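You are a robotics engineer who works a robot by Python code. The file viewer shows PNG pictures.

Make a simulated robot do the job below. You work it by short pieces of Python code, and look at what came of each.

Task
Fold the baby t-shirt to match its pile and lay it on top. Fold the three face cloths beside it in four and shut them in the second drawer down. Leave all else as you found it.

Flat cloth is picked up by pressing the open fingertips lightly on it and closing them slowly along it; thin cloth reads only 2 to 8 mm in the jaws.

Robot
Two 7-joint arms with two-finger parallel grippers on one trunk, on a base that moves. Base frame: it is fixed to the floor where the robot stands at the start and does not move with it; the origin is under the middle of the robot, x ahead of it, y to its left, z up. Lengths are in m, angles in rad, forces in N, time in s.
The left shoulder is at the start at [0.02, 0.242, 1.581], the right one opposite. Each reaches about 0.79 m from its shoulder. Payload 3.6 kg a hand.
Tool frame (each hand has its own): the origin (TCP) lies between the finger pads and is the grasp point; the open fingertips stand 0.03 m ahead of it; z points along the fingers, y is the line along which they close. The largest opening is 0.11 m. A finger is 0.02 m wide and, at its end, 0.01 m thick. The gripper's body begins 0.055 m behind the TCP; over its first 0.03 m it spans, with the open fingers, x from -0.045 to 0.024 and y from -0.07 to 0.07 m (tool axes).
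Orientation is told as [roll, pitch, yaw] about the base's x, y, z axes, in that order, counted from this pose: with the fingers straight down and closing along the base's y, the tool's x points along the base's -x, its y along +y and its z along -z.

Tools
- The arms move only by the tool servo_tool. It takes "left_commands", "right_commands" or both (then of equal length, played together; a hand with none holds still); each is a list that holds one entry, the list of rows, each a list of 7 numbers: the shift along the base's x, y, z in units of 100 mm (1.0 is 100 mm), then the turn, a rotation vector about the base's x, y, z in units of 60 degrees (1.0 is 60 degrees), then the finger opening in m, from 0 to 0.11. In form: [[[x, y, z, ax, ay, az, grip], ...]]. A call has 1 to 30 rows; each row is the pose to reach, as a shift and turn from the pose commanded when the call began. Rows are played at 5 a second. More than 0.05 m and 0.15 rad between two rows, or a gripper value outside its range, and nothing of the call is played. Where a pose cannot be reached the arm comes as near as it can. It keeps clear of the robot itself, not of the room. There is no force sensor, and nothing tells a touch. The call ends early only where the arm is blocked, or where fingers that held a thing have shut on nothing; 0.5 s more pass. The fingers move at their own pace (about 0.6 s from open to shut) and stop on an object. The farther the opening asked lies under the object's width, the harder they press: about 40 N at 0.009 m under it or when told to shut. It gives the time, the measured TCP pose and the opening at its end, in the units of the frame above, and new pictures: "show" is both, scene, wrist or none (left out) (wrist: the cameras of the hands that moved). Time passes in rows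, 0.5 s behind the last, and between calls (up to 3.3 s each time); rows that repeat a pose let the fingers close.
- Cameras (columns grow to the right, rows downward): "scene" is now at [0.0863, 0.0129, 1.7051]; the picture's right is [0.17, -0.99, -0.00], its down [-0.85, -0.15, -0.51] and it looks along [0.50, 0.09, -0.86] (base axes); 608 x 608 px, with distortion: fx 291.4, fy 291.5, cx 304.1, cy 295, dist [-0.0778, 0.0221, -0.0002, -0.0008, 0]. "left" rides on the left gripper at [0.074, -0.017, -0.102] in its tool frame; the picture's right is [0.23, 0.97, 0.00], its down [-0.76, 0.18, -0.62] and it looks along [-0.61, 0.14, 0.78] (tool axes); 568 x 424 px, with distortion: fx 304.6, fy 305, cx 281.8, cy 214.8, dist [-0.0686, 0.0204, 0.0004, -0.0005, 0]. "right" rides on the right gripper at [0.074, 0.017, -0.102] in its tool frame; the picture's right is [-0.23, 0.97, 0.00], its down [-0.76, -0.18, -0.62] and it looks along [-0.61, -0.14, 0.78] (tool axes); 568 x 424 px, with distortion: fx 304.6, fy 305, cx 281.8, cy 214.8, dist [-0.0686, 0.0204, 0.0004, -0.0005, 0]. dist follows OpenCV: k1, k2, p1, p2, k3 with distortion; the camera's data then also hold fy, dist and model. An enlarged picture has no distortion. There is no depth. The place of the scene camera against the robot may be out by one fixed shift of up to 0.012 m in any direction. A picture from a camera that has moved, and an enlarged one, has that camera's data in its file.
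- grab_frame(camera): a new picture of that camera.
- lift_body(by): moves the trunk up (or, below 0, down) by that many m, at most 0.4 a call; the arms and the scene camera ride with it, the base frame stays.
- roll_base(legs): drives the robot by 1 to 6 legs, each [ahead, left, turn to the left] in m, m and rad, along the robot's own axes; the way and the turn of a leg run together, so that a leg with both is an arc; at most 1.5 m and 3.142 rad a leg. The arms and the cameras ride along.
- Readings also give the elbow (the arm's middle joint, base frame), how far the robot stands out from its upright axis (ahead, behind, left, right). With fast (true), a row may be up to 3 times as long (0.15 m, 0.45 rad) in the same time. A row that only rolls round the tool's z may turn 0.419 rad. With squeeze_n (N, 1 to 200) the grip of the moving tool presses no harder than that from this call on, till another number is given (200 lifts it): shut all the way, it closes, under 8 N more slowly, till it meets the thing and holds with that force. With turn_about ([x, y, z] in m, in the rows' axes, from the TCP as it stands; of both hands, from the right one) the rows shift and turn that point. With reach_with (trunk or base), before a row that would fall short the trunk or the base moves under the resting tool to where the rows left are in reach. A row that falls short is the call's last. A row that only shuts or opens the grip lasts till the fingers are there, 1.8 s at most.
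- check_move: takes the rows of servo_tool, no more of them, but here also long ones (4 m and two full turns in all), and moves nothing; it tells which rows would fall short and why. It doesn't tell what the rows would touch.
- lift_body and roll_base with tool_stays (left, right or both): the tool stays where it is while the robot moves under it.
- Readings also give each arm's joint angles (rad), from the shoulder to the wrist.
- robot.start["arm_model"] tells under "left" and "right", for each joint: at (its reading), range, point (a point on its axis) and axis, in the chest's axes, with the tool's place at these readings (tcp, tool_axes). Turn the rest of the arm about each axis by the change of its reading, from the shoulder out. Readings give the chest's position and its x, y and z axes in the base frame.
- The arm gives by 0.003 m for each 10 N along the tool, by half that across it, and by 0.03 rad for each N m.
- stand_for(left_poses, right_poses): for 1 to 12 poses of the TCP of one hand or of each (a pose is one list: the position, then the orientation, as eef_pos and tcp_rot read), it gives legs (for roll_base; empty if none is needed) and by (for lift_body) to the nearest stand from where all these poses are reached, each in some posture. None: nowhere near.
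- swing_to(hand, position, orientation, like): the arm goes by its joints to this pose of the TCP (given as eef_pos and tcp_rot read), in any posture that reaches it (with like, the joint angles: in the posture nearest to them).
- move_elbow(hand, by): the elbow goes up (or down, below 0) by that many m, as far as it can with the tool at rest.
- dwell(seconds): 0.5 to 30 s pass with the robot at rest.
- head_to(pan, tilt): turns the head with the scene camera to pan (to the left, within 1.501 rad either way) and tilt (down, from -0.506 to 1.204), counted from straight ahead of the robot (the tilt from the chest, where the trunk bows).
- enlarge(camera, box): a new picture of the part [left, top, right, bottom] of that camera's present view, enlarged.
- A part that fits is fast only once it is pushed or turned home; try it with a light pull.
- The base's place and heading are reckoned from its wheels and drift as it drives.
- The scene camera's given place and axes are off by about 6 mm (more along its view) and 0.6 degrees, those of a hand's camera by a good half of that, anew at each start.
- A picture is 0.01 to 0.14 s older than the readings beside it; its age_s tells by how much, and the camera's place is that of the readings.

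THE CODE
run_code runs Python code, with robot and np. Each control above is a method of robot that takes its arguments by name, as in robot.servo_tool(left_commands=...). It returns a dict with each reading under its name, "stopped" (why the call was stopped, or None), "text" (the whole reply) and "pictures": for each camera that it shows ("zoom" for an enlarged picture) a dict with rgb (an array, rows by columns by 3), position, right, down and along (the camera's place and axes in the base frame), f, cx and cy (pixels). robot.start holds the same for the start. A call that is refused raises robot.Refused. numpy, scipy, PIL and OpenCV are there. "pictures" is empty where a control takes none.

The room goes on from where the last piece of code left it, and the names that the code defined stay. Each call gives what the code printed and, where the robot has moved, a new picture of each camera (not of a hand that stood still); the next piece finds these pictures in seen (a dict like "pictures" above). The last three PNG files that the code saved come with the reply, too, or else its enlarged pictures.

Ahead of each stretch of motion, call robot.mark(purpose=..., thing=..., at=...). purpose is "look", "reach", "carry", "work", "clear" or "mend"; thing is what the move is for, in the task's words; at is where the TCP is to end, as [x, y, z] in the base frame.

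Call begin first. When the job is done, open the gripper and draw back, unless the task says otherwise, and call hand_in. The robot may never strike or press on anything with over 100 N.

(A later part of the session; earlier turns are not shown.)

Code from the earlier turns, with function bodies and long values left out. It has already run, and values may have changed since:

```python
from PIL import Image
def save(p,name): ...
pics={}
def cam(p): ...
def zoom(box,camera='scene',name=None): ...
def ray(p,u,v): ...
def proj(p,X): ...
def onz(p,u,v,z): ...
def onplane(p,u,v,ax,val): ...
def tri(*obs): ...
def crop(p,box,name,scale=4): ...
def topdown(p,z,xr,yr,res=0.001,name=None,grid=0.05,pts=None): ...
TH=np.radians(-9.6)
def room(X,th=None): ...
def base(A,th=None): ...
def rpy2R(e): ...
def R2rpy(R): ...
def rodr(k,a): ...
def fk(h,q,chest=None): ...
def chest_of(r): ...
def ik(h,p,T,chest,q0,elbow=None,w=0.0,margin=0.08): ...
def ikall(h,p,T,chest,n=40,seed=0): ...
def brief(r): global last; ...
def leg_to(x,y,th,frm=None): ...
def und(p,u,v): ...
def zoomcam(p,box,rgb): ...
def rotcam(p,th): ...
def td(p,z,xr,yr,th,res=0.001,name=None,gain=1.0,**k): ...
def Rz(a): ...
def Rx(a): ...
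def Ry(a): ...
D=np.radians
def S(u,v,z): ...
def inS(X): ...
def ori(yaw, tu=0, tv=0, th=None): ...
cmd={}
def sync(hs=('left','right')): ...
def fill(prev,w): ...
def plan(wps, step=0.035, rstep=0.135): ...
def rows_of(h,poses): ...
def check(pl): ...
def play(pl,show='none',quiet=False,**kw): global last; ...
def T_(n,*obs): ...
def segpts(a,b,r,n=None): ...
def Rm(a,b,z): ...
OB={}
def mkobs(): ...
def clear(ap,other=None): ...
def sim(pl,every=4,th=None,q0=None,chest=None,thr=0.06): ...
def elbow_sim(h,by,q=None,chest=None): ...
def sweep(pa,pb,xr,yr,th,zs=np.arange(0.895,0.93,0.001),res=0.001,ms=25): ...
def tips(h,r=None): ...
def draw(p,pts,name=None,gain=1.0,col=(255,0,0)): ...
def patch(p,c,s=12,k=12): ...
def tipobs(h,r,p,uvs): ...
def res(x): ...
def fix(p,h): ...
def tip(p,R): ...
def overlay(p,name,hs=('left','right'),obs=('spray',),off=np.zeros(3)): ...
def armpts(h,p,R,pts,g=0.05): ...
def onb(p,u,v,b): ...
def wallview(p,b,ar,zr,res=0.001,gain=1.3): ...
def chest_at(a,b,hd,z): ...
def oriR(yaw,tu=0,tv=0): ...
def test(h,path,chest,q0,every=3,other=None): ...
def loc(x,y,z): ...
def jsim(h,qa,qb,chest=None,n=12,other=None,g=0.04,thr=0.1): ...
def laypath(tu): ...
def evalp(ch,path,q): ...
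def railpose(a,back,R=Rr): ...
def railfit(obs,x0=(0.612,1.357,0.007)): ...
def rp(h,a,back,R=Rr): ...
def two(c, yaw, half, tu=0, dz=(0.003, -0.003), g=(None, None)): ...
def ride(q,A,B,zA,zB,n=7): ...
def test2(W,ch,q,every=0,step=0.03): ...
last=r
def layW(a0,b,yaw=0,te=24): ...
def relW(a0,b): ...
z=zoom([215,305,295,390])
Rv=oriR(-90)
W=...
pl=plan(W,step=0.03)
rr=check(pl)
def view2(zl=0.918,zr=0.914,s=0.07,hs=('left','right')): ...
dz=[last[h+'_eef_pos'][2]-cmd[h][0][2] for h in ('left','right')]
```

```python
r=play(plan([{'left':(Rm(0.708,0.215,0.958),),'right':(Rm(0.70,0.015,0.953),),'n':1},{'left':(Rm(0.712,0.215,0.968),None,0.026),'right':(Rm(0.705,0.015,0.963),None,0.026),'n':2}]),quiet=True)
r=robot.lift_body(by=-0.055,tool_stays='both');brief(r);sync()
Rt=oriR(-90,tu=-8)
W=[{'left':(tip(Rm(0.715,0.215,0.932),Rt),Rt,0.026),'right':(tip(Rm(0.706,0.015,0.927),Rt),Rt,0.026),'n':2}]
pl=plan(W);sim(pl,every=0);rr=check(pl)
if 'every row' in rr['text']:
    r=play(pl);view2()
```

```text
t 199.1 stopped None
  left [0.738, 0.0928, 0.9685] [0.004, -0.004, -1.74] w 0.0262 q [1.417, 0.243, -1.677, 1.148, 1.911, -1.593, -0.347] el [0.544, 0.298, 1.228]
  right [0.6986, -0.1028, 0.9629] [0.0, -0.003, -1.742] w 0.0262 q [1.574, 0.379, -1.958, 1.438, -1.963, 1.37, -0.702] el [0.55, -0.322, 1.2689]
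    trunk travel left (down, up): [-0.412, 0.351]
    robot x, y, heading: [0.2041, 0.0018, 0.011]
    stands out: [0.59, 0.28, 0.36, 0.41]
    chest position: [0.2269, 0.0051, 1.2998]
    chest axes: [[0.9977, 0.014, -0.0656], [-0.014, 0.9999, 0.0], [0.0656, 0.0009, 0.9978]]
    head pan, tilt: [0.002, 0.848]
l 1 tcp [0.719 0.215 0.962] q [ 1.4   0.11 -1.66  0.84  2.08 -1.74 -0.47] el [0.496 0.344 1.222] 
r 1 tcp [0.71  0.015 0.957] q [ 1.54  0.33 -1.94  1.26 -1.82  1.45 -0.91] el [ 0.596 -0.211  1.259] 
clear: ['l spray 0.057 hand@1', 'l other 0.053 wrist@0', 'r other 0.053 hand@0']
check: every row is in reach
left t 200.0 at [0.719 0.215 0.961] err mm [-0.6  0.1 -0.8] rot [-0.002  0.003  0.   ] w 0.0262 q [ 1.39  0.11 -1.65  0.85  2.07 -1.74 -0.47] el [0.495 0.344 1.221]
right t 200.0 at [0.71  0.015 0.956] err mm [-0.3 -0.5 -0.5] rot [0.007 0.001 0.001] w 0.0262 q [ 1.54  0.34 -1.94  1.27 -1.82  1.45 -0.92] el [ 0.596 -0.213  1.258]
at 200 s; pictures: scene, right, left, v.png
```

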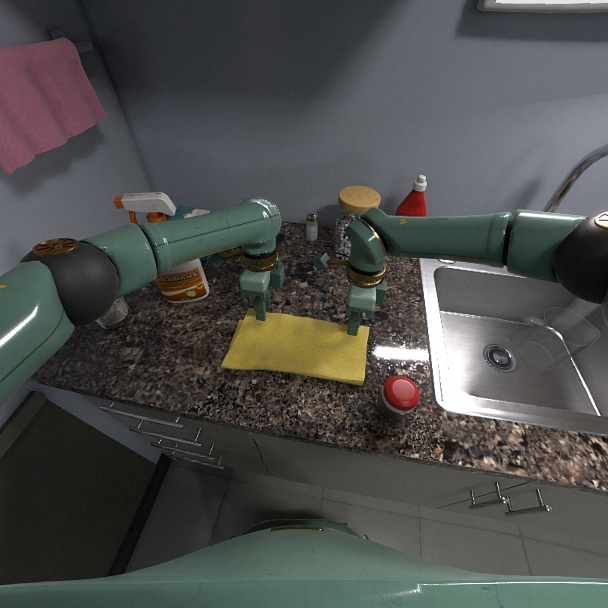

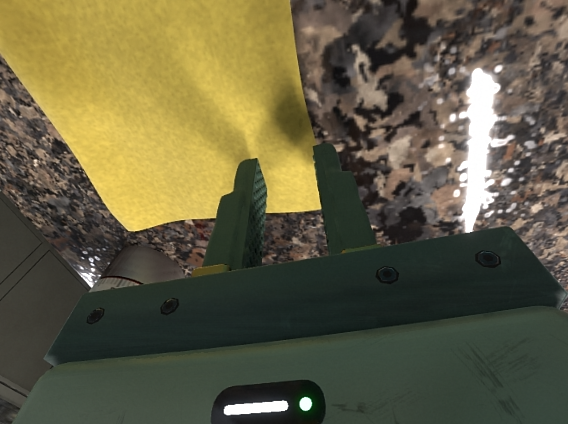

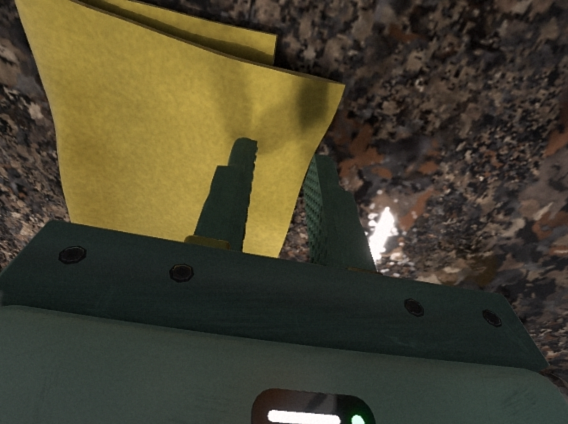

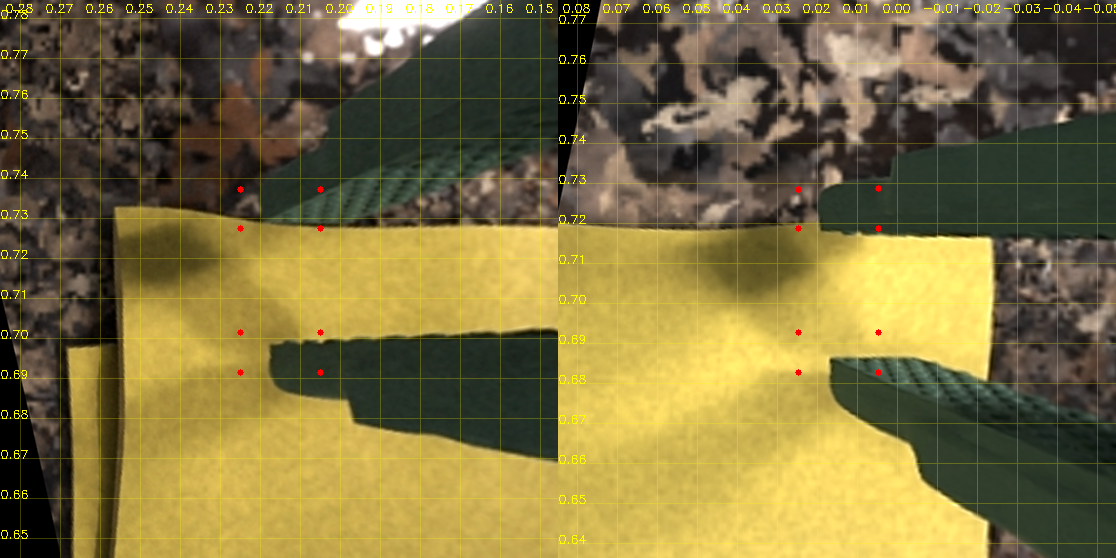

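```python
ZC={'left':0.9125,'right':0.9075}
def ppose(h,inner,out,yaw,g,tilt,press=0.0025,up=0.0):
    # inner: (a,b) of the inner pad; out: direction (deg, room) from the inner to the outer finger; outer fingertip on the counter
    o=Rm(np.cos(D(out)),np.sin(D(out)),0);ax=np.cross([0,0,1.],o)
    R=rodr(ax,D(tilt))@oriR(yaw);y=o*np.cos(D(tilt))-np.array([0,0,np.sin(D(tilt))])
    c=Rm(inner[0],inner[1],0)+y*(g/2+0.001);c[2]=ZC[h]-press+up+(g/2+0.008)*np.sin(D(tilt))
    return (tip(c,R),R,g)
I={'left':(0.708,0.215),'right':(0.697,0.015)}
r=play(plan([{h:ppose(h,I[h],0,-90,0.026,8,up=0.009) for h in I},dict({h:ppose(h,I[h],0,-90,0.026,8) for h in I},n=2)]),show='wrist')
dz=[last[h+'_eef_pos'][2]-cmd[h][0][2] for h in I]
if all(0.0008<d<0.0055 for d in dz):
    W=[{h:ppose(h,I[h],0,-90,g,t) for h in I} for g,t in [(0.022,8.5),(0.018,9.5),(0.014,10.5),(0.010,11)]]
    W+=[{h:ppose(h,I[h],0,-90,0.004,11)[:2]+(0.0,) for h in I} for _ in range(1)]+[{h:ppose(h,I[h],0,-90,0.004,11,up=0.0005)[:2]+(0.0,) for h in I}]
    pl=plan(W);rr=check(pl)
    if 'every row' in rr['text']: r=play(pl,show='wrist')
```

```text
left t 200.9 at [0.725 0.215 0.945] err mm [-0.7  0.5  2.8] rot [-0.    -0.002 -0.002] w 0.0262 q [ 1.36  0.05 -1.64  0.72  2.04 -1.72 -0.55] el [0.496 0.326 1.212]
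right t 200.9 at [0.715 0.014 0.94 ] err mm [-0.5 -0.7  2.8] rot [ 0.007 -0.001 -0.001] w 0.0262 q [ 1.5   0.31 -1.94  1.2  -1.82  1.43 -0.94] el [ 0.595 -0.206  1.247]
check: every row is in reach
left t 202.6 at [0.717 0.215 0.946] err mm [0.5 0.1 3.7] rot [0.    0.002 0.001] w 0.0065 q [ 1.35  0.04 -1.63  0.7   2.09 -1.78 -0.53] el [0.496 0.322 1.21 ]
right t 202.6 at [0.706 0.015 0.94 ] err mm [ 0.5 -0.   3. ] rot [ 0.004 -0.005  0.   ] w 0.0 q [ 1.5   0.31 -1.94  1.19 -1.79  1.46 -0.97] el [ 0.595 -0.204  1.246]
at 203 s; pictures: scene, right, left
```

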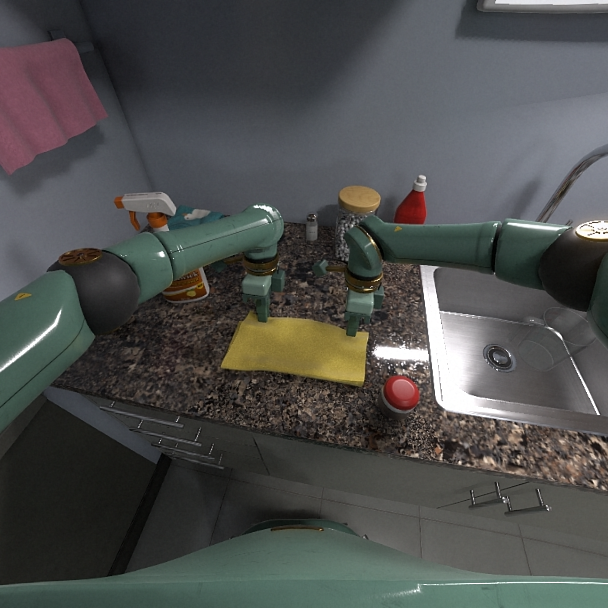

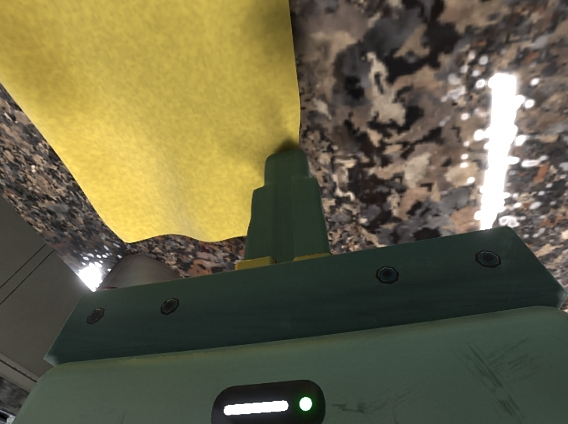

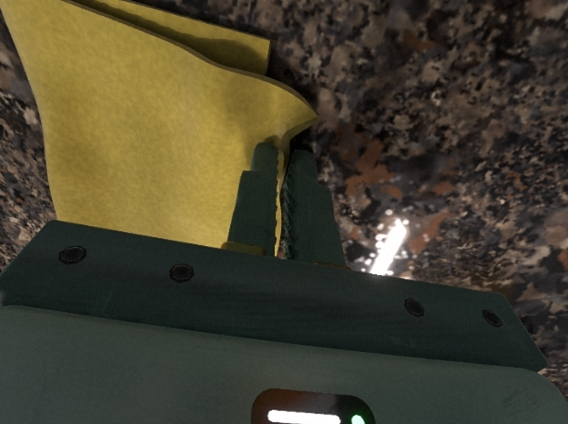

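```python
Rt=oriR(-90,tu=-14)
r=play(plan([{'right':(cmd['right'][0]+[0,0,0.012],),'n':1},{'right':(tip(Rm(0.711,0.015,0.928),Rt),Rt,0.028),'n':2}]))
view2(hs=('right',));z=zoom([150,100,400,290],'right');save(z,'a.png')
```

```text
right t 203.6 at [0.718 0.014 0.957] err mm [-0.2 -1.  -0.2] rot [ 0.004 -0.     0.001] w 0.0281 q [ 1.52  0.28 -1.94  1.09 -1.73  1.56 -1.1 ] el [ 0.596 -0.194  1.252]
at 204 s; pictures: scene, right, v.png, a.png
```

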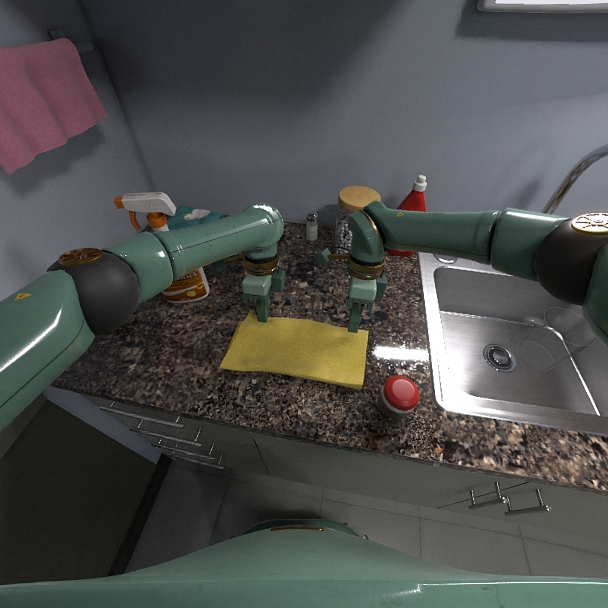

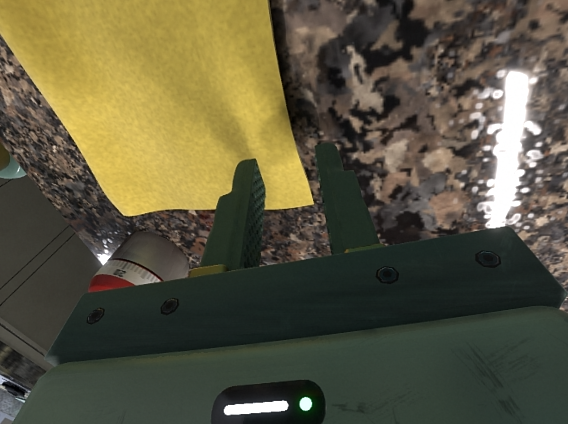

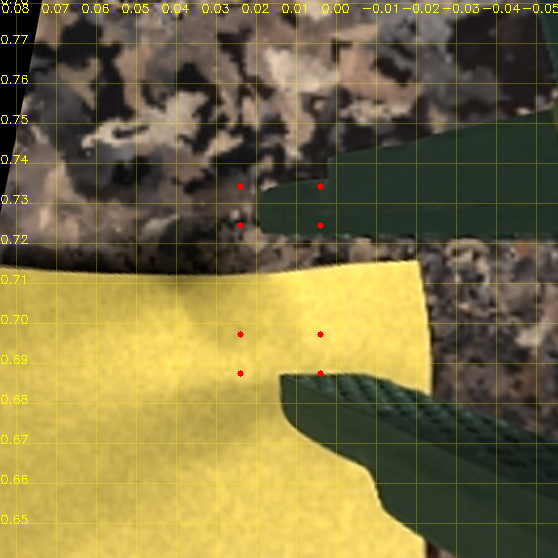

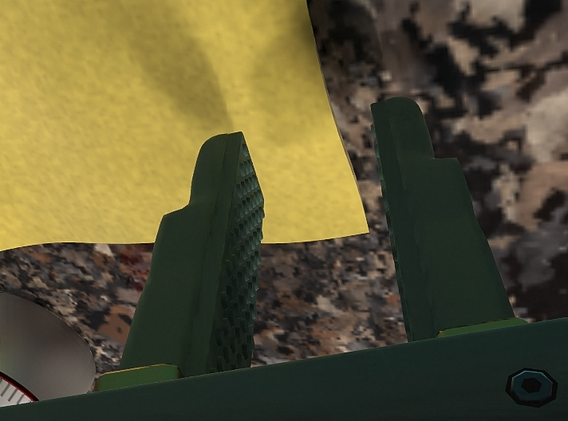

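```python
R1=oriR(-90,tu=-11);R2=oriR(-87,tu=-8);R3=oriR(-85,tu=-14)
W=[{'left':(tip(Rm(0.70,0.215,0.945),R1),R1),'right':(Rm(0.71,0.0,1.0),oriR(-90,tu=-5),0.035)},
   {'left':(tip(Rm(0.668,0.218,0.98),R2),R2),'right':(Rm(0.66,-0.08,1.05),oriR(-85))},
   {'left':(tip(Rm(0.645,0.22,0.99),R2),R2),'right':(Rm(0.62,-0.15,1.08),oriR(-80),0.044)},
   {'left':(tip(Rm(0.665,0.223,0.962),R3),R3),'right':(Rm(0.60,-0.2,1.08),oriR(-75))},
   {'left':(tip(Rm(0.682,0.225,0.932),R3),R3),'n':3}]
pl=plan(W,step=0.03);sim(pl,every=0);rr=check(pl)
if 'every row' in rr['text']:
    r=play(pl,show='wrist')
    z=zoom([190,270,410,440],name='z23');td(z,0.918,(0.5,0.8),(-0.08,0.34),TH,res=0.0006,grid=0.02,name='a.png')
```

```text
l 13 tcp [0.689 0.225 0.961] q [ 1.39  0.17 -1.67  0.94  2.18 -1.84 -0.31] el [0.492 0.362 1.221] 
r 13 tcp [ 0.6  -0.2   1.08] q [ 2.04  1.21 -2.15  2.24 -2.05  1.59 -1.13] el [ 0.464 -0.446  1.338] 
clear: ['l spray 0.056 hand@0', 'l other 0.056 wrist@0', 'r other 0.056 hand@0']
check: every row is in reach
left t 206.8 at [0.689 0.225 0.961] err mm [-0.3  0.  -0.6] rot [ 0.004  0.005 -0.003] w 0.0034 q [ 1.4   0.17 -1.68  0.94  2.19 -1.84 -0.3 ] el [0.492 0.362 1.221]
right t 206.8 at [ 0.6   -0.2    1.079] err mm [-0.3 -0.4 -0.6] rot [ 0.004 -0.002  0.007] w 0.0439 q [ 2.02  1.22 -2.12  2.24 -2.06  1.61 -1.15] el [ 0.462 -0.448  1.333]
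at 207 s; pictures: scene, right, left, a.png
```

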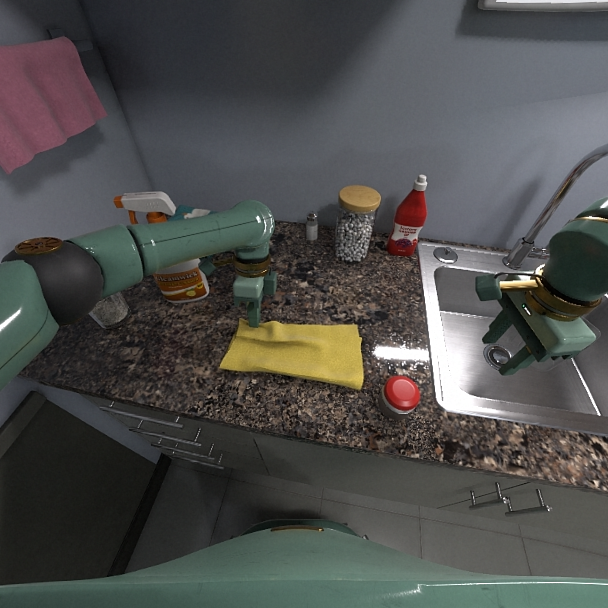

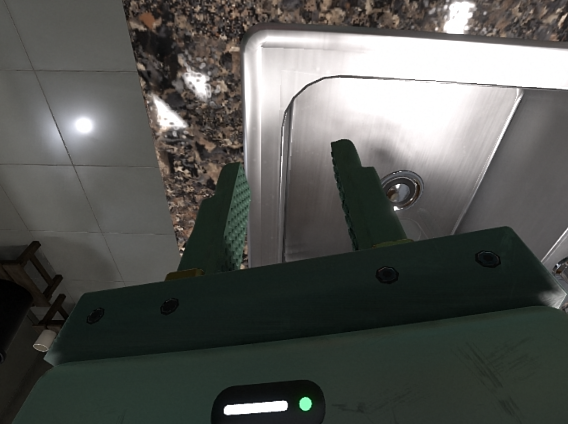

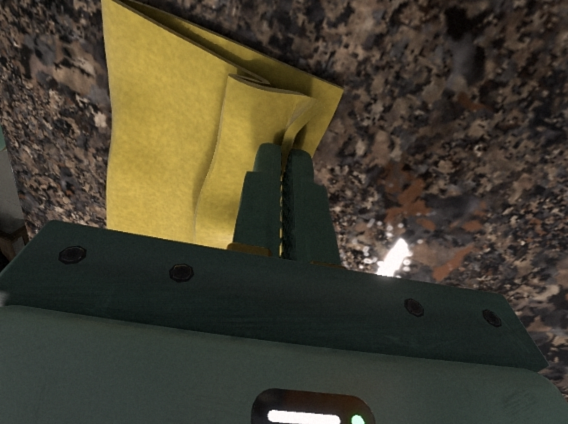

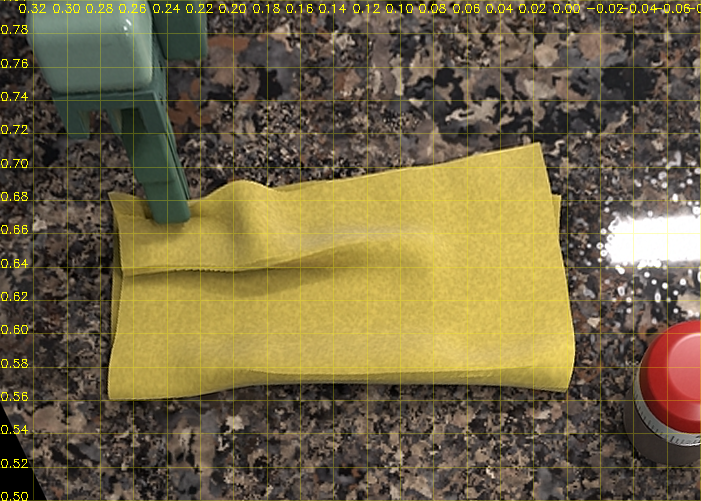

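```python
Rq=oriR(8)
pl=plan([{'right':(Rm(0.68,-0.03,1.02),oriR(-10),0.042)},{'right':(Rm(0.712,0.035,0.962),Rq,0.04)}],step=0.035,rstep=0.145);sim(pl,every=0);rr=check(pl)
if 'every row' in rr['text']:
    r=play(pl);view2(hs=('right',),zr=0.911)
```

```text
r 10 tcp [0.712 0.035 0.962] q [ 1.63  0.28 -2.06  1.36 -1.82  1.28 -2.41] el [ 0.599 -0.197  1.283] 
clear: ['r timer 0.058 fing@5']
check: every row is in reach
right t 209.6 at [0.711 0.035 0.961] err mm [-0.6 -0.4 -0.6] rot [-0.002  0.003  0.007] w 0.0409 q [ 1.64  0.28 -2.07  1.36 -1.81  1.28 -2.41] el [ 0.599 -0.197  1.284]
at 210 s; pictures: scene, right, v.png
```

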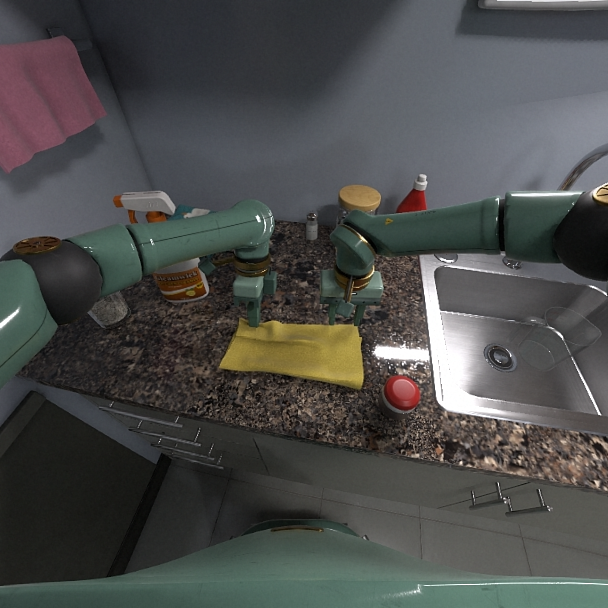

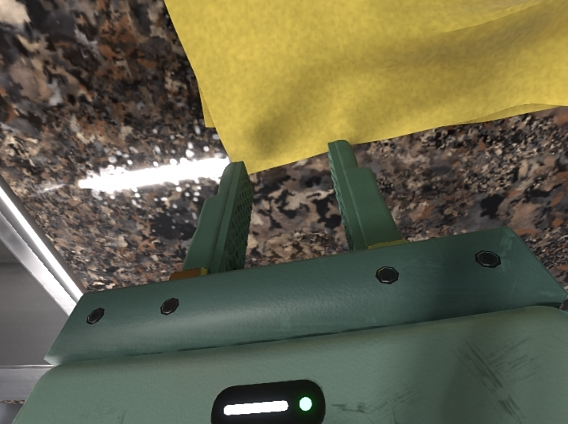

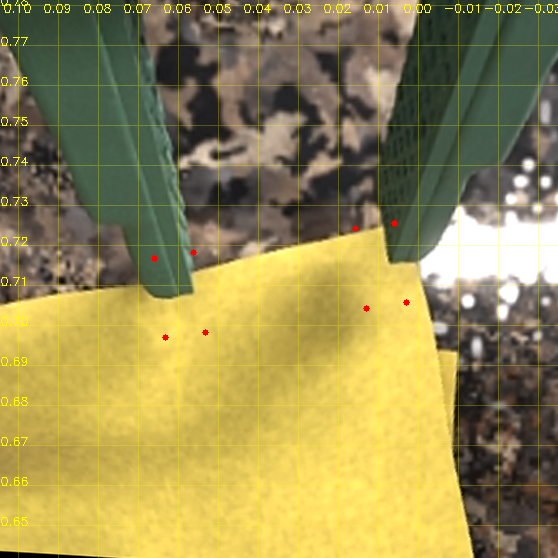

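```python
r=play(plan([{'right':(Rm(0.7135,0.037,0.946),),'n':1},{'right':(Rm(0.7135,0.037,0.937),),'n':2}]))
dz=last['right_eef_pos'][2]-cmd['right'][0][2]
if 0.0012<dz<0.006:
    e=Rm(-np.sin(D(8)),np.cos(D(8)),0);p=cmd['right'][0]
    r=play(plan([{'right':(p+e*0.012,None,0.011),'n':7},{'right':(p+e*0.0145,None,0.0),'n':3}]),show='wrist')
```

```text
right t 210.9 at [0.713 0.037 0.94 ] err mm [-0.1 -0.4  3.4] rot [0.005 0.007 0.004] w 0.0394 q [ 1.59  0.26 -2.07  1.31 -1.81  1.25 -2.42] el [ 0.598 -0.191  1.268]
right t 213.3 at [0.711 0.05  0.941] err mm [-0.2 -1.   3.6] rot [0.002 0.004 0.002] w 0.0043 q [ 1.59  0.22 -2.07  1.28 -1.81  1.26 -2.41] el [ 0.598 -0.179  1.267]
at 213 s; pictures: scene, right
```

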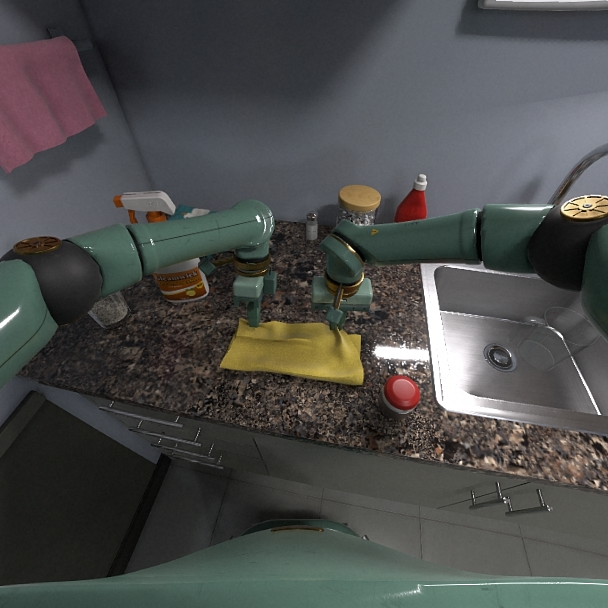

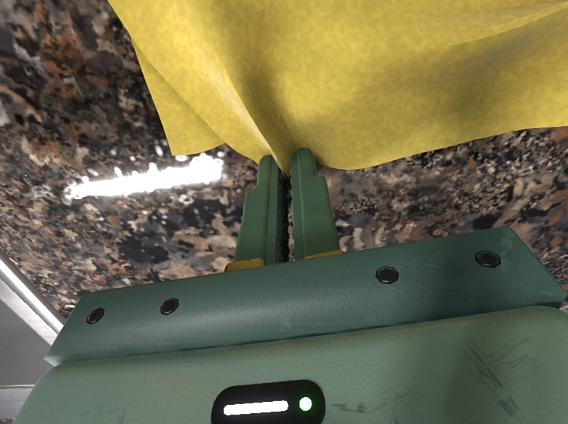

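```python
def lr(aL,zL,aR,zR,t=0):
    Rl=oriR(-90,tu=t);Rq=oriR(3,tu=t)
    return {'left':(tip(Rm(aL,0.226,zL),Rl),Rl),'right':(tip(Rm(aR,0.046,zR),Rq),Rq)}
W=[lr(0.695,0.955,0.705,0.945,-8),lr(0.675,0.995,0.682,0.995,-5),lr(0.635,1.028,0.637,1.033),lr(0.585,1.04,0.582,1.046),lr(0.545,1.032,0.54,1.04),lr(0.54,1.012,0.535,1.02),
   lr(0.58,1.015,0.58,1.023,-3),lr(0.625,0.995,0.632,1.0,-8),lr(0.658,0.965,0.668,0.965,-12),lr(0.672,0.94,0.684,0.935,-14)]
pl=plan(W,step=0.022);sim(pl,every=0);rr=check(pl)
if 'every row' in rr['text']:
    r=play(pl,show='wrist')
    z=zoom([190,270,410,440],name='z23');td(z,0.918,(0.5,0.8),(-0.08,0.34),TH,res=0.0006,grid=0.02,name='a.png')
```

```text
l 24 tcp [0.679 0.226 0.969] q [ 1.43  0.22 -1.69  1.05  2.2  -1.83 -0.34] el [0.49  0.377 1.227] 
r 24 tcp [0.691 0.046 0.964] q [ 1.6   0.22 -2.04  1.18 -1.6   1.46 -2.58] el [ 0.598 -0.176  1.271] 
clear: ['l cloths 0.054 upper@13']
check: every row is in reach
left t 218.8 at [0.679 0.226 0.969] err mm [-0.6  0.2 -0.4] rot [ 0.005  0.006 -0.001] w 0.0034 q [ 1.42  0.22 -1.7   1.04  2.21 -1.84 -0.34] el [0.49  0.376 1.229]
right t 218.8 at [0.691 0.045 0.963] err mm [-0.1 -0.9 -0.9] rot [-0.     0.006  0.007] w 0.0042 q [ 1.59  0.22 -2.04  1.18 -1.61  1.47 -2.6 ] el [ 0.598 -0.176  1.271]
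at 219 s; pictures: scene, right, left, a.png
```

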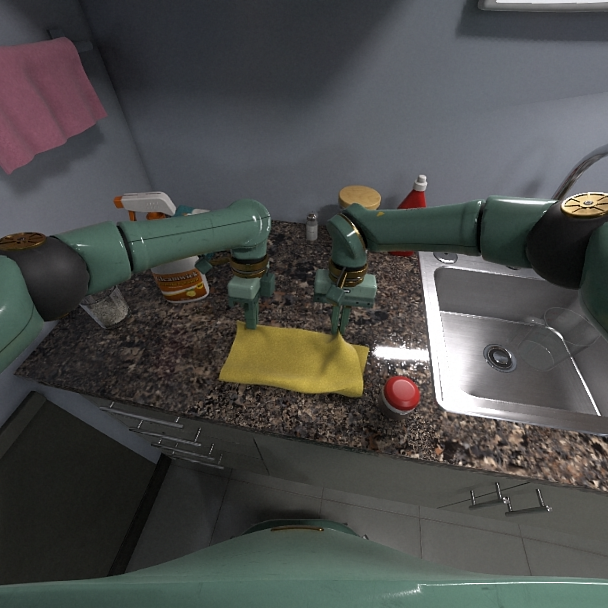

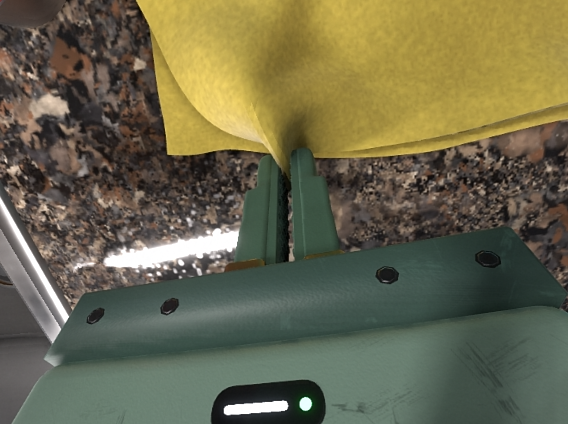

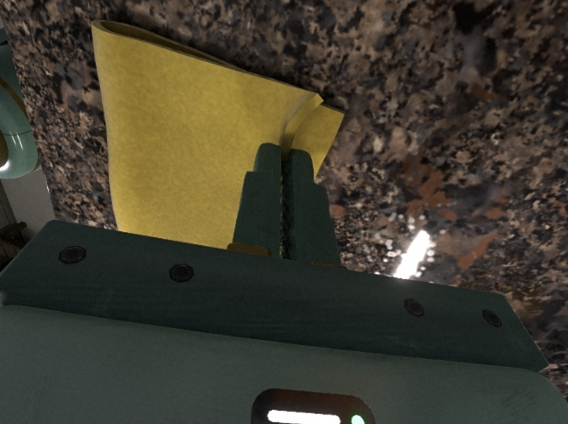

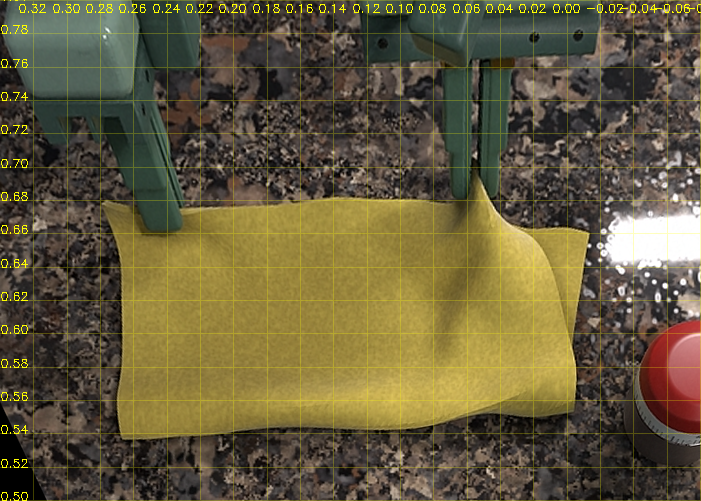

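```python
L=fix(seen['left'],'left');Rr_=fix(seen['right'],'right')
print('bottom left corner',room(onz(L,345,112,0.915)),'crease',room(onz(L,92,22,0.92)),'top corner',room(onz(L,318,93,0.945)))
print('bottom right corner',room(onz(Rr_,168,155,0.91)),'edge',room(onz(Rr_,400,152,0.91)),room(onz(Rr_,560,120,0.91)))
print([room(tips(h).mean(0)) for h in cmd])
```

```text
bottom left corner [0.692 0.253 0.915] crease [0.552 0.261 0.92 ] top corner [0.679 0.266 0.945]
bottom right corner [ 0.671 -0.028  0.91 ] edge [0.69  0.109 0.91 ] [0.684 0.198 0.91 ]
[array([0.671, 0.226, 0.94 ]), array([0.684, 0.045, 0.934])]
at 219 s; pictures: none, as the robot has not moved
```

```python
Rl=oriR(-93,tu=-14);Rq=oriR(-3,tu=-10)
r=play(plan([{'left':(tip(Rm(0.671,0.214,0.927),Rl),Rl),'right':(tip(Rm(0.674,0.031,0.922),Rq),Rq),'n':3}]),quiet=True)
robot.mark(purpose='clear',thing='yellow face cloth',at=list(Rm(0.62,0.1,1.02)))
W=[{'left':(tip(Rm(0.683,0.214,0.930),Rl),Rl,0.026),'right':(tip(Rm(0.674,0.016,0.922),Rq),Rq,0.034),'n':3},
   {'left':(tip(Rm(0.708,0.214,0.938),oriR(-90,tu=-8)),oriR(-90,tu=-8)),'right':(tip(Rm(0.674,-0.02,0.926),Rq),Rq),'n':3},
   {'left':(Rm(0.70,0.214,1.01),oriR(-85)),'right':(Rm(0.675,-0.05,1.01),oriR(-5)),'n':2},
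   {'left':(Rm(0.62,0.20,1.07),oriR(-5),0.045),'right':(Rm(0.60,-0.2,1.08),oriR(-30),0.044)}]
pl=plan(W,step=0.03,rstep=0.145);sim(pl,every=0);rr=check(pl)
if 'every row' in rr['text']:
    r=play(pl,show='wrist')
    z=zoom([190,270,410,440],name='z23');td(z,0.918,(0.5,0.8),(-0.08,0.34),TH,res=0.0006,grid=0.02,name='a.png')
```

```text
l 18 tcp [0.62 0.2  1.07] q [ 1.83  0.4  -1.93  1.74  2.14 -1.5   1.45] el [0.47  0.433 1.344] 
r 18 tcp [ 0.6  -0.2   1.08] q [ 2.14  1.18 -2.26  2.24 -2.    1.53 -1.9 ] el [ 0.465 -0.443  1.35 ] 
clear: ['r timer 0.055 fing@6']
check: every row is in reach
left t 225.3 at [0.619 0.2   1.07 ] err mm [-0.9 -0.  -0.3] rot [0.003 0.003 0.002] w 0.0454 q [ 1.83  0.4  -1.94  1.74  2.14 -1.49  1.45] el [0.47  0.432 1.346]
right t 225.3 at [ 0.6   -0.201  1.08 ] err mm [-0.5 -0.7  0.2] rot [ 0.005 -0.     0.007] w 0.0442 q [ 2.06  1.22 -2.15  2.24 -2.04  1.59 -1.93] el [ 0.461 -0.449  1.337]
at 225 s; pictures: scene, right, left, a.png
```

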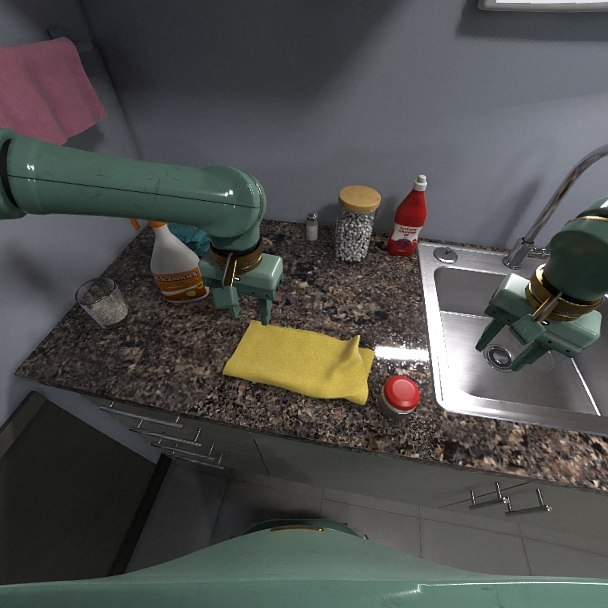

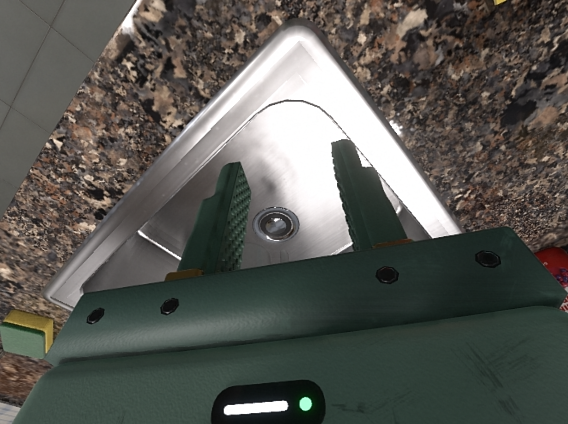

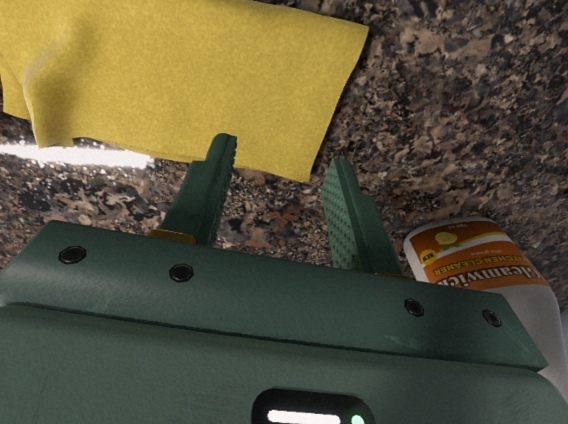

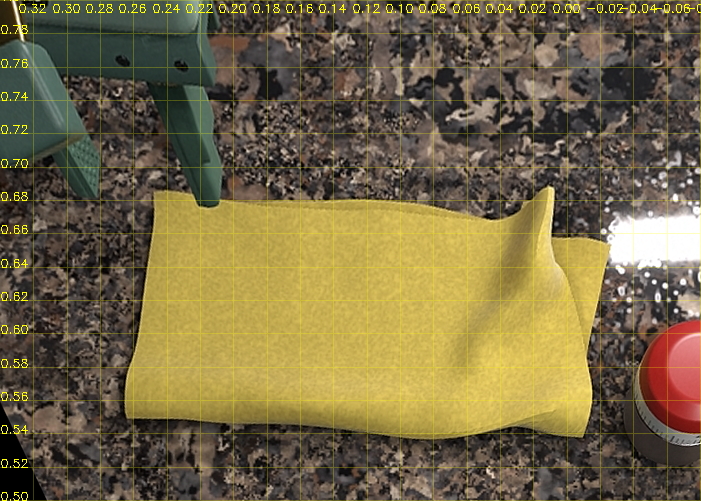

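```python
robot.mark(purpose='reach',thing='yellow face cloth, right end',at=list(Rm(0.61,0.0,0.95)))
pl=plan([{'left':(Rm(0.645,0.0,1.01),oriR(-8),0.04)}],step=0.035);sim(pl,every=0);rr=check(pl)
if 'every row' in rr['text']:
    r=play(pl,show='wrist');z=zoom([130,0,430,230],'left');save(z,'a.png')
    z=zoom([440,0,568,100],'right');save(z,'b.png')
```

```text
l 6 tcp [0.645 0.    1.01 ] q [ 1.63 -0.23 -1.92  1.13  2.15 -1.49  1.45] el [0.509 0.241 1.285] 
clear: ['l timer 0.051 fing@6']
check: every row is in reach
left t 227.9 at [ 0.645 -0.     1.009] err mm [ 0.1 -0.2 -1.1] rot [-0.001  0.003  0.001] w 0.0394 q [ 1.62 -0.23 -1.91  1.13  2.14 -1.5   1.46] el [0.509 0.241 1.283]
at 228 s; pictures: scene, left, a.png, b.png
```

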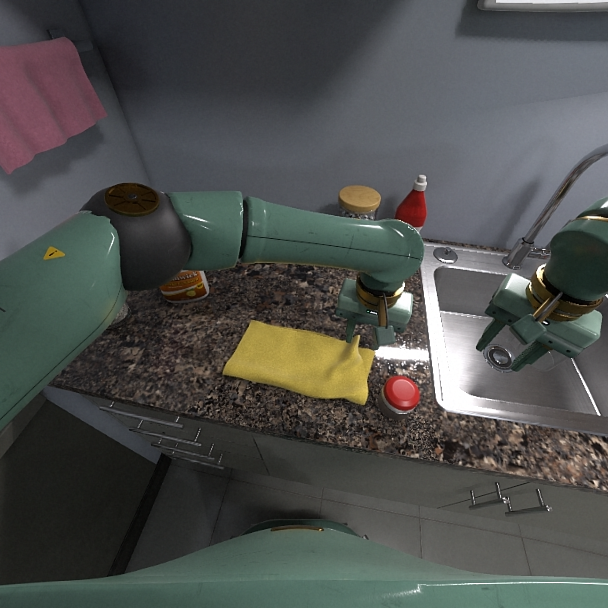

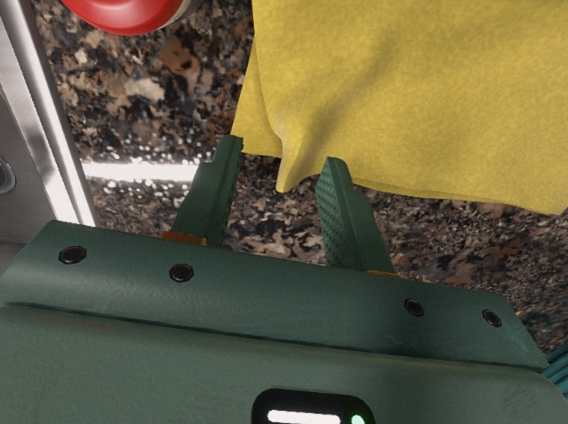

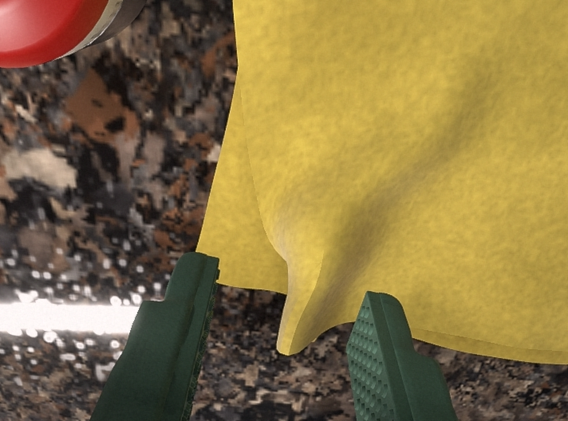

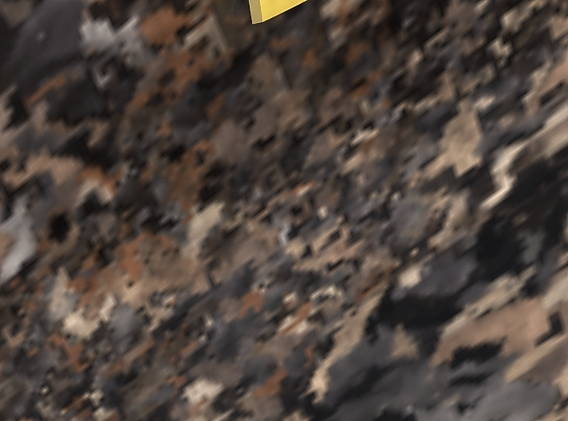

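```python
z=zoom([80,390,240,490],name='z24');save(z,'a.png')
OB['cab']=np.vstack([segpts(Rm(0.535,-0.3,zz),Rm(0.535,0.67,zz),0.02) for zz in np.arange(0.5,0.88,0.03)])
OB['h1']=segpts(Rm(0.48,0.345,0.795),Rm(0.48,0.545,0.795),0.007)
OB['column']=segpts(Rm(0.201,0.036,0.3),Rm(0.201,0.036,0.95),0.125)
Rh=oriR(-90,tu=48);HB=Rm(0.48,0.445,0.648)
W=[{'left':(Rm(0.52,0.16,1.04),oriR(-35,tu=5),0.04)},{'left':(Rm(0.40,0.33,0.99),oriR(-65,tu=12))},{'left':(Rm(0.385,0.42,0.86),oriR(-85,tu=30))},{'left':(tip(HB-Rh[:,2]*0.07,Rh),Rh,0.04)},{'left':(tip(HB+Rh[:,2]*0.012,Rh),Rh)},{'left':(tip(HB+Rh[:,2]*0.012+Rm(-0.28,0,0),Rh),Rh)}]
pl=plan(W,step=0.035);sim(pl,every=3);check(pl)
```

```text
l 0 tcp [0.624 0.027 1.015] q [ 1.67 -0.11 -1.92  1.36  2.09 -1.46  1.47] el [0.512 0.278 1.297] 
l 3 tcp [0.562 0.107 1.03 ] q [ 1.76  0.18 -1.95  1.88  1.92 -1.41  1.46] el [0.499 0.37  1.325] 
l 6 tcp [0.503 0.184 1.033] q [ 1.8   0.46 -2.02  2.25  1.74 -1.42  1.36] el [0.462 0.451 1.332] 
l 9 tcp [0.451 0.257 1.011] q [ 1.76  0.75 -2.16  2.48  1.47 -1.44  1.15] el [0.404 0.52  1.312] ERR 0.004 0.006
l 10 tcp [0.434 0.281 1.004] q [ 1.77  0.84 -2.24  2.48  1.39 -1.38  0.99] el [0.382 0.537 1.31 ] ERR 0.017 0.029
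l 11 tcp [0.417 0.306 0.997] q [ 1.81  0.93 -2.36  2.48  1.29 -1.29  0.82] el [0.355 0.555 1.312] ERR 0.028 0.045
l 12 tcp [0.4  0.33 0.99] q [ 1.86  1.05 -2.5   2.48  1.17 -1.18  0.62] el [0.319 0.573 1.313] ERR 0.035 0.055
l 13 tcp [0.397 0.348 0.964] q [ 1.76  1.16 -2.54  2.48  0.9  -1.17  0.58] el [0.288 0.584 1.291] ERR 0.027 0.033
l 14 tcp [0.394 0.366 0.938] q [ 1.63  1.27 -2.54  2.48  0.65 -1.16  0.53] el [0.254 0.591 1.273] ERR 0.012 0.011
l 15 tcp [0.391 0.384 0.912] q [ 1.52  1.33 -2.53  2.44  0.42 -1.1   0.49] el [0.23  0.594 1.264] 
l 18 tcp [0.389 0.425 0.831] q [ 1.18  1.24 -2.47  2.1  -0.26 -0.92  0.77] el [0.24  0.586 1.226] 
l 21 tcp [0.402 0.44  0.744] q [ 0.83  0.99 -2.33  1.64 -0.62 -1.06  1.23] el [0.268 0.55  1.147] 
l 24 tcp [0.446 0.445 0.678] q [ 0.7   0.74 -2.27  1.2  -0.72 -1.01  1.46] el [0.292 0.499 1.09 ] 
l 27 tcp [0.397 0.445 0.66 ] q [ 0.58  0.73 -2.26  1.13 -0.76 -1.1   1.55] el [0.268 0.491 1.073] 
l 30 tcp [0.292 0.445 0.66 ] q [ 0.37  0.78 -2.24  1.13 -0.78 -1.32  1.65] el [0.216 0.493 1.065] 
l 33 tcp [0.187 0.445 0.66 ] q [ 0.11  0.75 -2.19  0.98 -0.79 -1.52  1.81] el [0.159 0.474 1.052] 
clear: ['l timer 0.059 fing@0', 'l rail -0.002 upper@12', 'l cloths -0.048 upper@16', 'l cab 0.008 fing@25', 'l h1 0.036 fing@20', 'l lwall 0.023 upper@15']
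check: left hand would fall short: row 10, 11, 12, 13, 14, 15 (row 10: joint 4 at its end (1 is at the shoulder); short by 0.021 m and 0.052 rad; another posture of the arm reaches the last pose; with reach_with the robot looks for a place from which the rows are in reach)
at 228 s; pictures: scene, a.png
```

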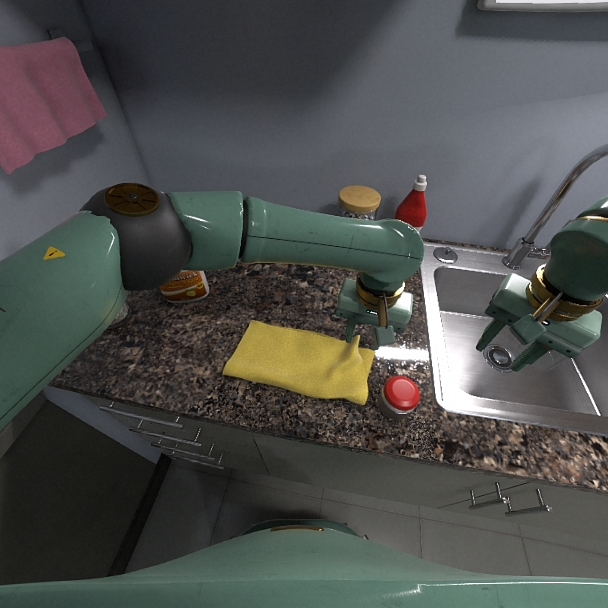

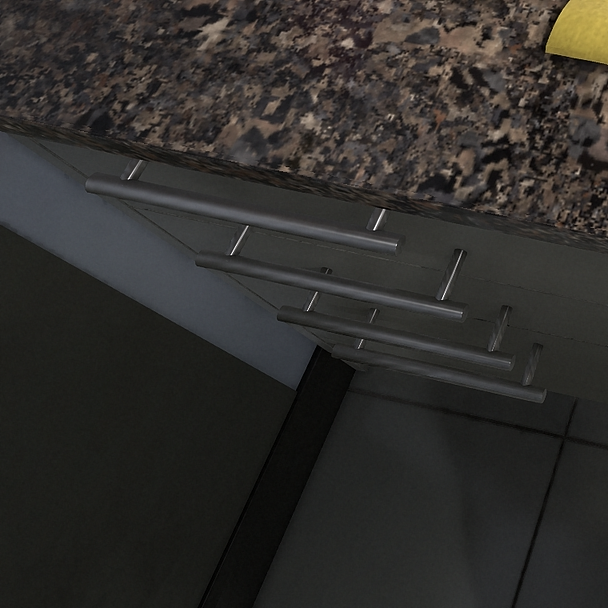

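```python
ch=chest_of(last)
pt=Rm(0.41,0.33,0.99);Rs=oriR(-70,tu=25)
sols=[s for s in ikall('left',pt,Rs,ch,n=80) if s[0][5]<0 and abs(s[0][2])<1.2]
for q,pts in sorted(sols,key=lambda s:s[0][2]): print(np.round(q,2),room(pts[3]))
qs=ik('left',pt,Rs,ch,[-0.5,0.4,-0.2,2.45,0.5,-1.8,-0.2])[0];print(qs)
jsim('left',last['left_joint angles'],qs)
```

```text
[-0.242  0.294  0.017  2.433  1.074 -2.115 -0.436]
0.00 [ 0.644 -0.     1.01 ] dir [-0. -0. -1.] el [0.509 0.241 1.284] {'timer': (0.05, 'fing'), 'other': (0.098, 'wrist')}
0.09 [ 0.593 -0.032  0.996] dir [-0.11 -0.13 -0.99] el [0.505 0.254 1.238] {'timer': (-0.001, 'fing'), 'cab': (0.098, 'fing'), 'other': (0.073, 'hand')}
0.18 [ 0.555 -0.056  0.998] dir [-0.19 -0.26 -0.95] el [0.493 0.266 1.192] {'timer': (0.004, 'fing'), 'cab': (0.085, 'fing'), 'other': (0.068, 'hand')}
0.27 [ 0.535 -0.067  1.01 ] dir [-0.21 -0.4  -0.89] el [0.474 0.278 1.148] {'timer': (0.007, 'fing'), 'cab': (0.092, 'fing'), 'other': (0.064, 'hand')}
0.36 [ 0.53  -0.063  1.023] dir [-0.19 -0.52 -0.83] el [0.447 0.289 1.107] {'timer': (0.018, 'fing'), 'other': (0.073, 'hand')}
0.45 [ 0.537 -0.043  1.03 ] dir [-0.12 -0.62 -0.77] el [0.414 0.301 1.071] {'timer': (0.028, 'fing'), 'other': (0.097, 'hand')}
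0.55 [ 0.548 -0.007  1.027] dir [-0.02 -0.68 -0.73] el [0.373 0.311 1.039] {'timer': (0.047, 'fing')}
0.64 [0.557 0.046 1.014] dir [ 0.11 -0.68 -0.73] el [0.328 0.322 1.015] {'timer': (0.082, 'fing')}
0.73 [0.555 0.112 0.992] dir [ 0.24 -0.61 -0.76] el [0.278 0.332 0.999] {'cab': (0.088, 'fing'), 'counter': (0.091, 'hand')}
0.82 [0.538 0.187 0.969] dir [ 0.34 -0.47 -0.82] el [0.226 0.342 0.991] {'cab': (0.061, 'fing'), 'counter': (0.079, 'hand')}
0.91 [0.504 0.268 0.952] dir [ 0.38 -0.28 -0.88] el [0.173 0.352 0.993] {'cab': (0.051, 'fing'), 'counter': (0.081, 'hand')}
1.00 [0.455 0.347 0.948] dir [ 0.37 -0.04 -0.93] el [0.121 0.362 1.005] {'cab': (0.063, 'fing'), 'counter': (0.097, 'hand')}
at 228 s; pictures: none, as the robot has not moved
```

```python
pt=Rm(0.56,0.33,1.05);Rs=oriR(-50,tu=25)
qs,e1,e2,pts=ik('left',pt,Rs,ch,[0.1,0.3,-0.3,2.2,0.9,-2.1,0.2]);print(qs,e1,room(pts[3]))
jsim('left',last['left_joint angles'],qs,n=9)
Rh=oriR(-90,tu=45)
path=[(pt,Rs,0.04),(Rm(0.50,0.46,1.0),oriR(-55,tu=15)),(Rm(0.41,0.50,0.96),oriR(-60,tu=12)),(Rm(0.39,0.47,0.84),oriR(-80,tu=25)),(tip(HB-Rh[:,2]*0.07,Rh),Rh,0.04),(tip(HB+Rh[:,2]*0.012,Rh),Rh),(tip(HB+Rh[:,2]*0.012+Rm(-0.28,0,0),Rh),Rh)]
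test('left',path,ch,qs,every=2);
```

```text
[ 0.323  0.294 -0.183  2.317  1.59  -2.782  0.6  ] 3.545964320114057e-05 [0.286 0.387 1.015]
0.00 [ 0.644 -0.     1.01 ] dir [-0. -0. -1.] el [0.509 0.241 1.284] {'timer': (0.05, 'fing'), 'other': (0.098, 'wrist')}
0.12 [ 0.591 -0.022  1.009] dir [-0.12 -0.09 -0.99] el [0.506 0.259 1.241] {'timer': (0.015, 'fing'), 'other': (0.074, 'hand')}
0.25 [ 0.562 -0.029  1.025] dir [-0.17 -0.18 -0.97] el [0.495 0.278 1.198] {'timer': (0.038, 'fing'), 'other': (0.074, 'hand')}
0.38 [ 0.555 -0.019  1.044] dir [-0.16 -0.29 -0.94] el [0.478 0.296 1.156] {'timer': (0.06, 'fing'), 'other': (0.079, 'hand')}
0.50 [0.565 0.012 1.06 ] dir [-0.08 -0.38 -0.92] el [0.452 0.315 1.117] {'timer': (0.088, 'fing')}
0.62 [0.582 0.065 1.065] dir [ 0.05 -0.42 -0.91] el [0.419 0.334 1.081] {}
0.75 [0.594 0.139 1.062] dir [ 0.21 -0.37 -0.9 ] el [0.38  0.352 1.052] {}
0.88 [0.589 0.23  1.054] dir [ 0.34 -0.23 -0.91] el [0.335 0.369 1.029] {}
1.00 [0.56 0.33 1.05] dir [ 0.42 -0.   -0.91] el [0.286 0.387 1.015] {}
l 0 tcp [0.548 0.356 1.04 ] q [ 0.28  0.33 -0.1   2.31  1.63 -2.76  0.51] el [0.269 0.397 1.014] 
l 2 tcp [0.524 0.408 1.02 ] q [ 0.19  0.37  0.08  2.27  1.68 -2.74  0.31] el [0.24  0.41  1.014] 
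l 4 tcp [0.5  0.46 1.  ] q [ 0.12  0.39  0.25  2.19  1.71 -2.74  0.11] el [0.22  0.415 1.014] 
l 6 tcp [0.455 0.48  0.98 ] q [-0.    0.32  0.41  2.23  1.68 -2.74 -0.1 ] el [0.186 0.394 1.005] 
l 8 tcp [0.41 0.5  0.96] q [-0.09  0.23  0.58  2.24  1.63 -2.72 -0.35] el [0.162 0.366 0.998] 
l 10 tcp [0.4   0.485 0.9  ] q [-0.16 -0.03  0.68  2.19  1.12 -2.18 -1.18] el [0.151 0.284 0.988] 
l 12 tcp [0.39 0.47 0.84] q [-0.3  -0.08  0.65  2.06  0.99 -1.69 -1.68] el [0.11  0.261 0.998] 
l 14 tcp [0.4   0.458 0.779] q [-0.34 -0.11  0.62  1.83  0.99 -1.23 -2.13] el [0.102 0.247 1.002] 
l 16 tcp [0.409 0.445 0.719] q [-0.32 -0.07  0.57  1.5   1.25 -0.86 -2.69] el [0.106 0.261 1.   ] 
l 18 tcp [0.448 0.445 0.68 ] q [-0.16 -0.04  0.55  1.24  1.26 -0.76 -2.84] el [0.152 0.279 0.988] 
l 20 tcp [0.432 0.445 0.661] q [-0.19  0.03  0.47  1.14  1.42 -0.66 -2.97] el [0.143 0.297 0.99 ] 
l 21 tcp [0.397 0.445 0.661] q [-0.32  0.15  0.29  1.2   1.57 -0.53 -2.97] el [0.101 0.321 1.003] ERR 0.003 0.011
l 22 tcp [0.362 0.445 0.661] q [-0.39  0.12  0.36  1.26  1.57 -0.59 -2.97] el [0.08  0.309 1.009] ERR 0.007 0.031
l 23 tcp [0.327 0.445 0.661] q [-0.45  0.07  0.44  1.31  1.57 -0.67 -2.97] el [0.064 0.295 1.015] ERR 0.012 0.054
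l 24 tcp [0.292 0.445 0.661] q [-0.49  0.02  0.55  1.34  1.57 -0.78 -2.97] el [0.054 0.278 1.02 ] ERR 0.017 0.079
l 25 tcp [0.257 0.445 0.661] q [-0.46 -0.15  0.82  1.35  1.49 -1.05 -2.97] el [0.066 0.233 1.019] ERR 0.024 0.160
l 26 tcp [0.222 0.445 0.661] q [-0.45 -0.2   0.95  1.35  1.51 -1.21 -2.97] el [0.068 0.221 1.02 ] ERR 0.032 0.194
l 27 tcp [0.187 0.445 0.661] q [-0.37 -0.25  1.2   1.34  1.51 -1.46 -2.97] el [0.089 0.211 1.013] ERR 0.037 0.216
clear: ['l cab 0.007 fing@19', 'l h1 0.033 fing@14', 'l column 0.037 upper@27', 'l counter 0.057 hand@12']
at 228 s; pictures: none, as the robot has not moved
```

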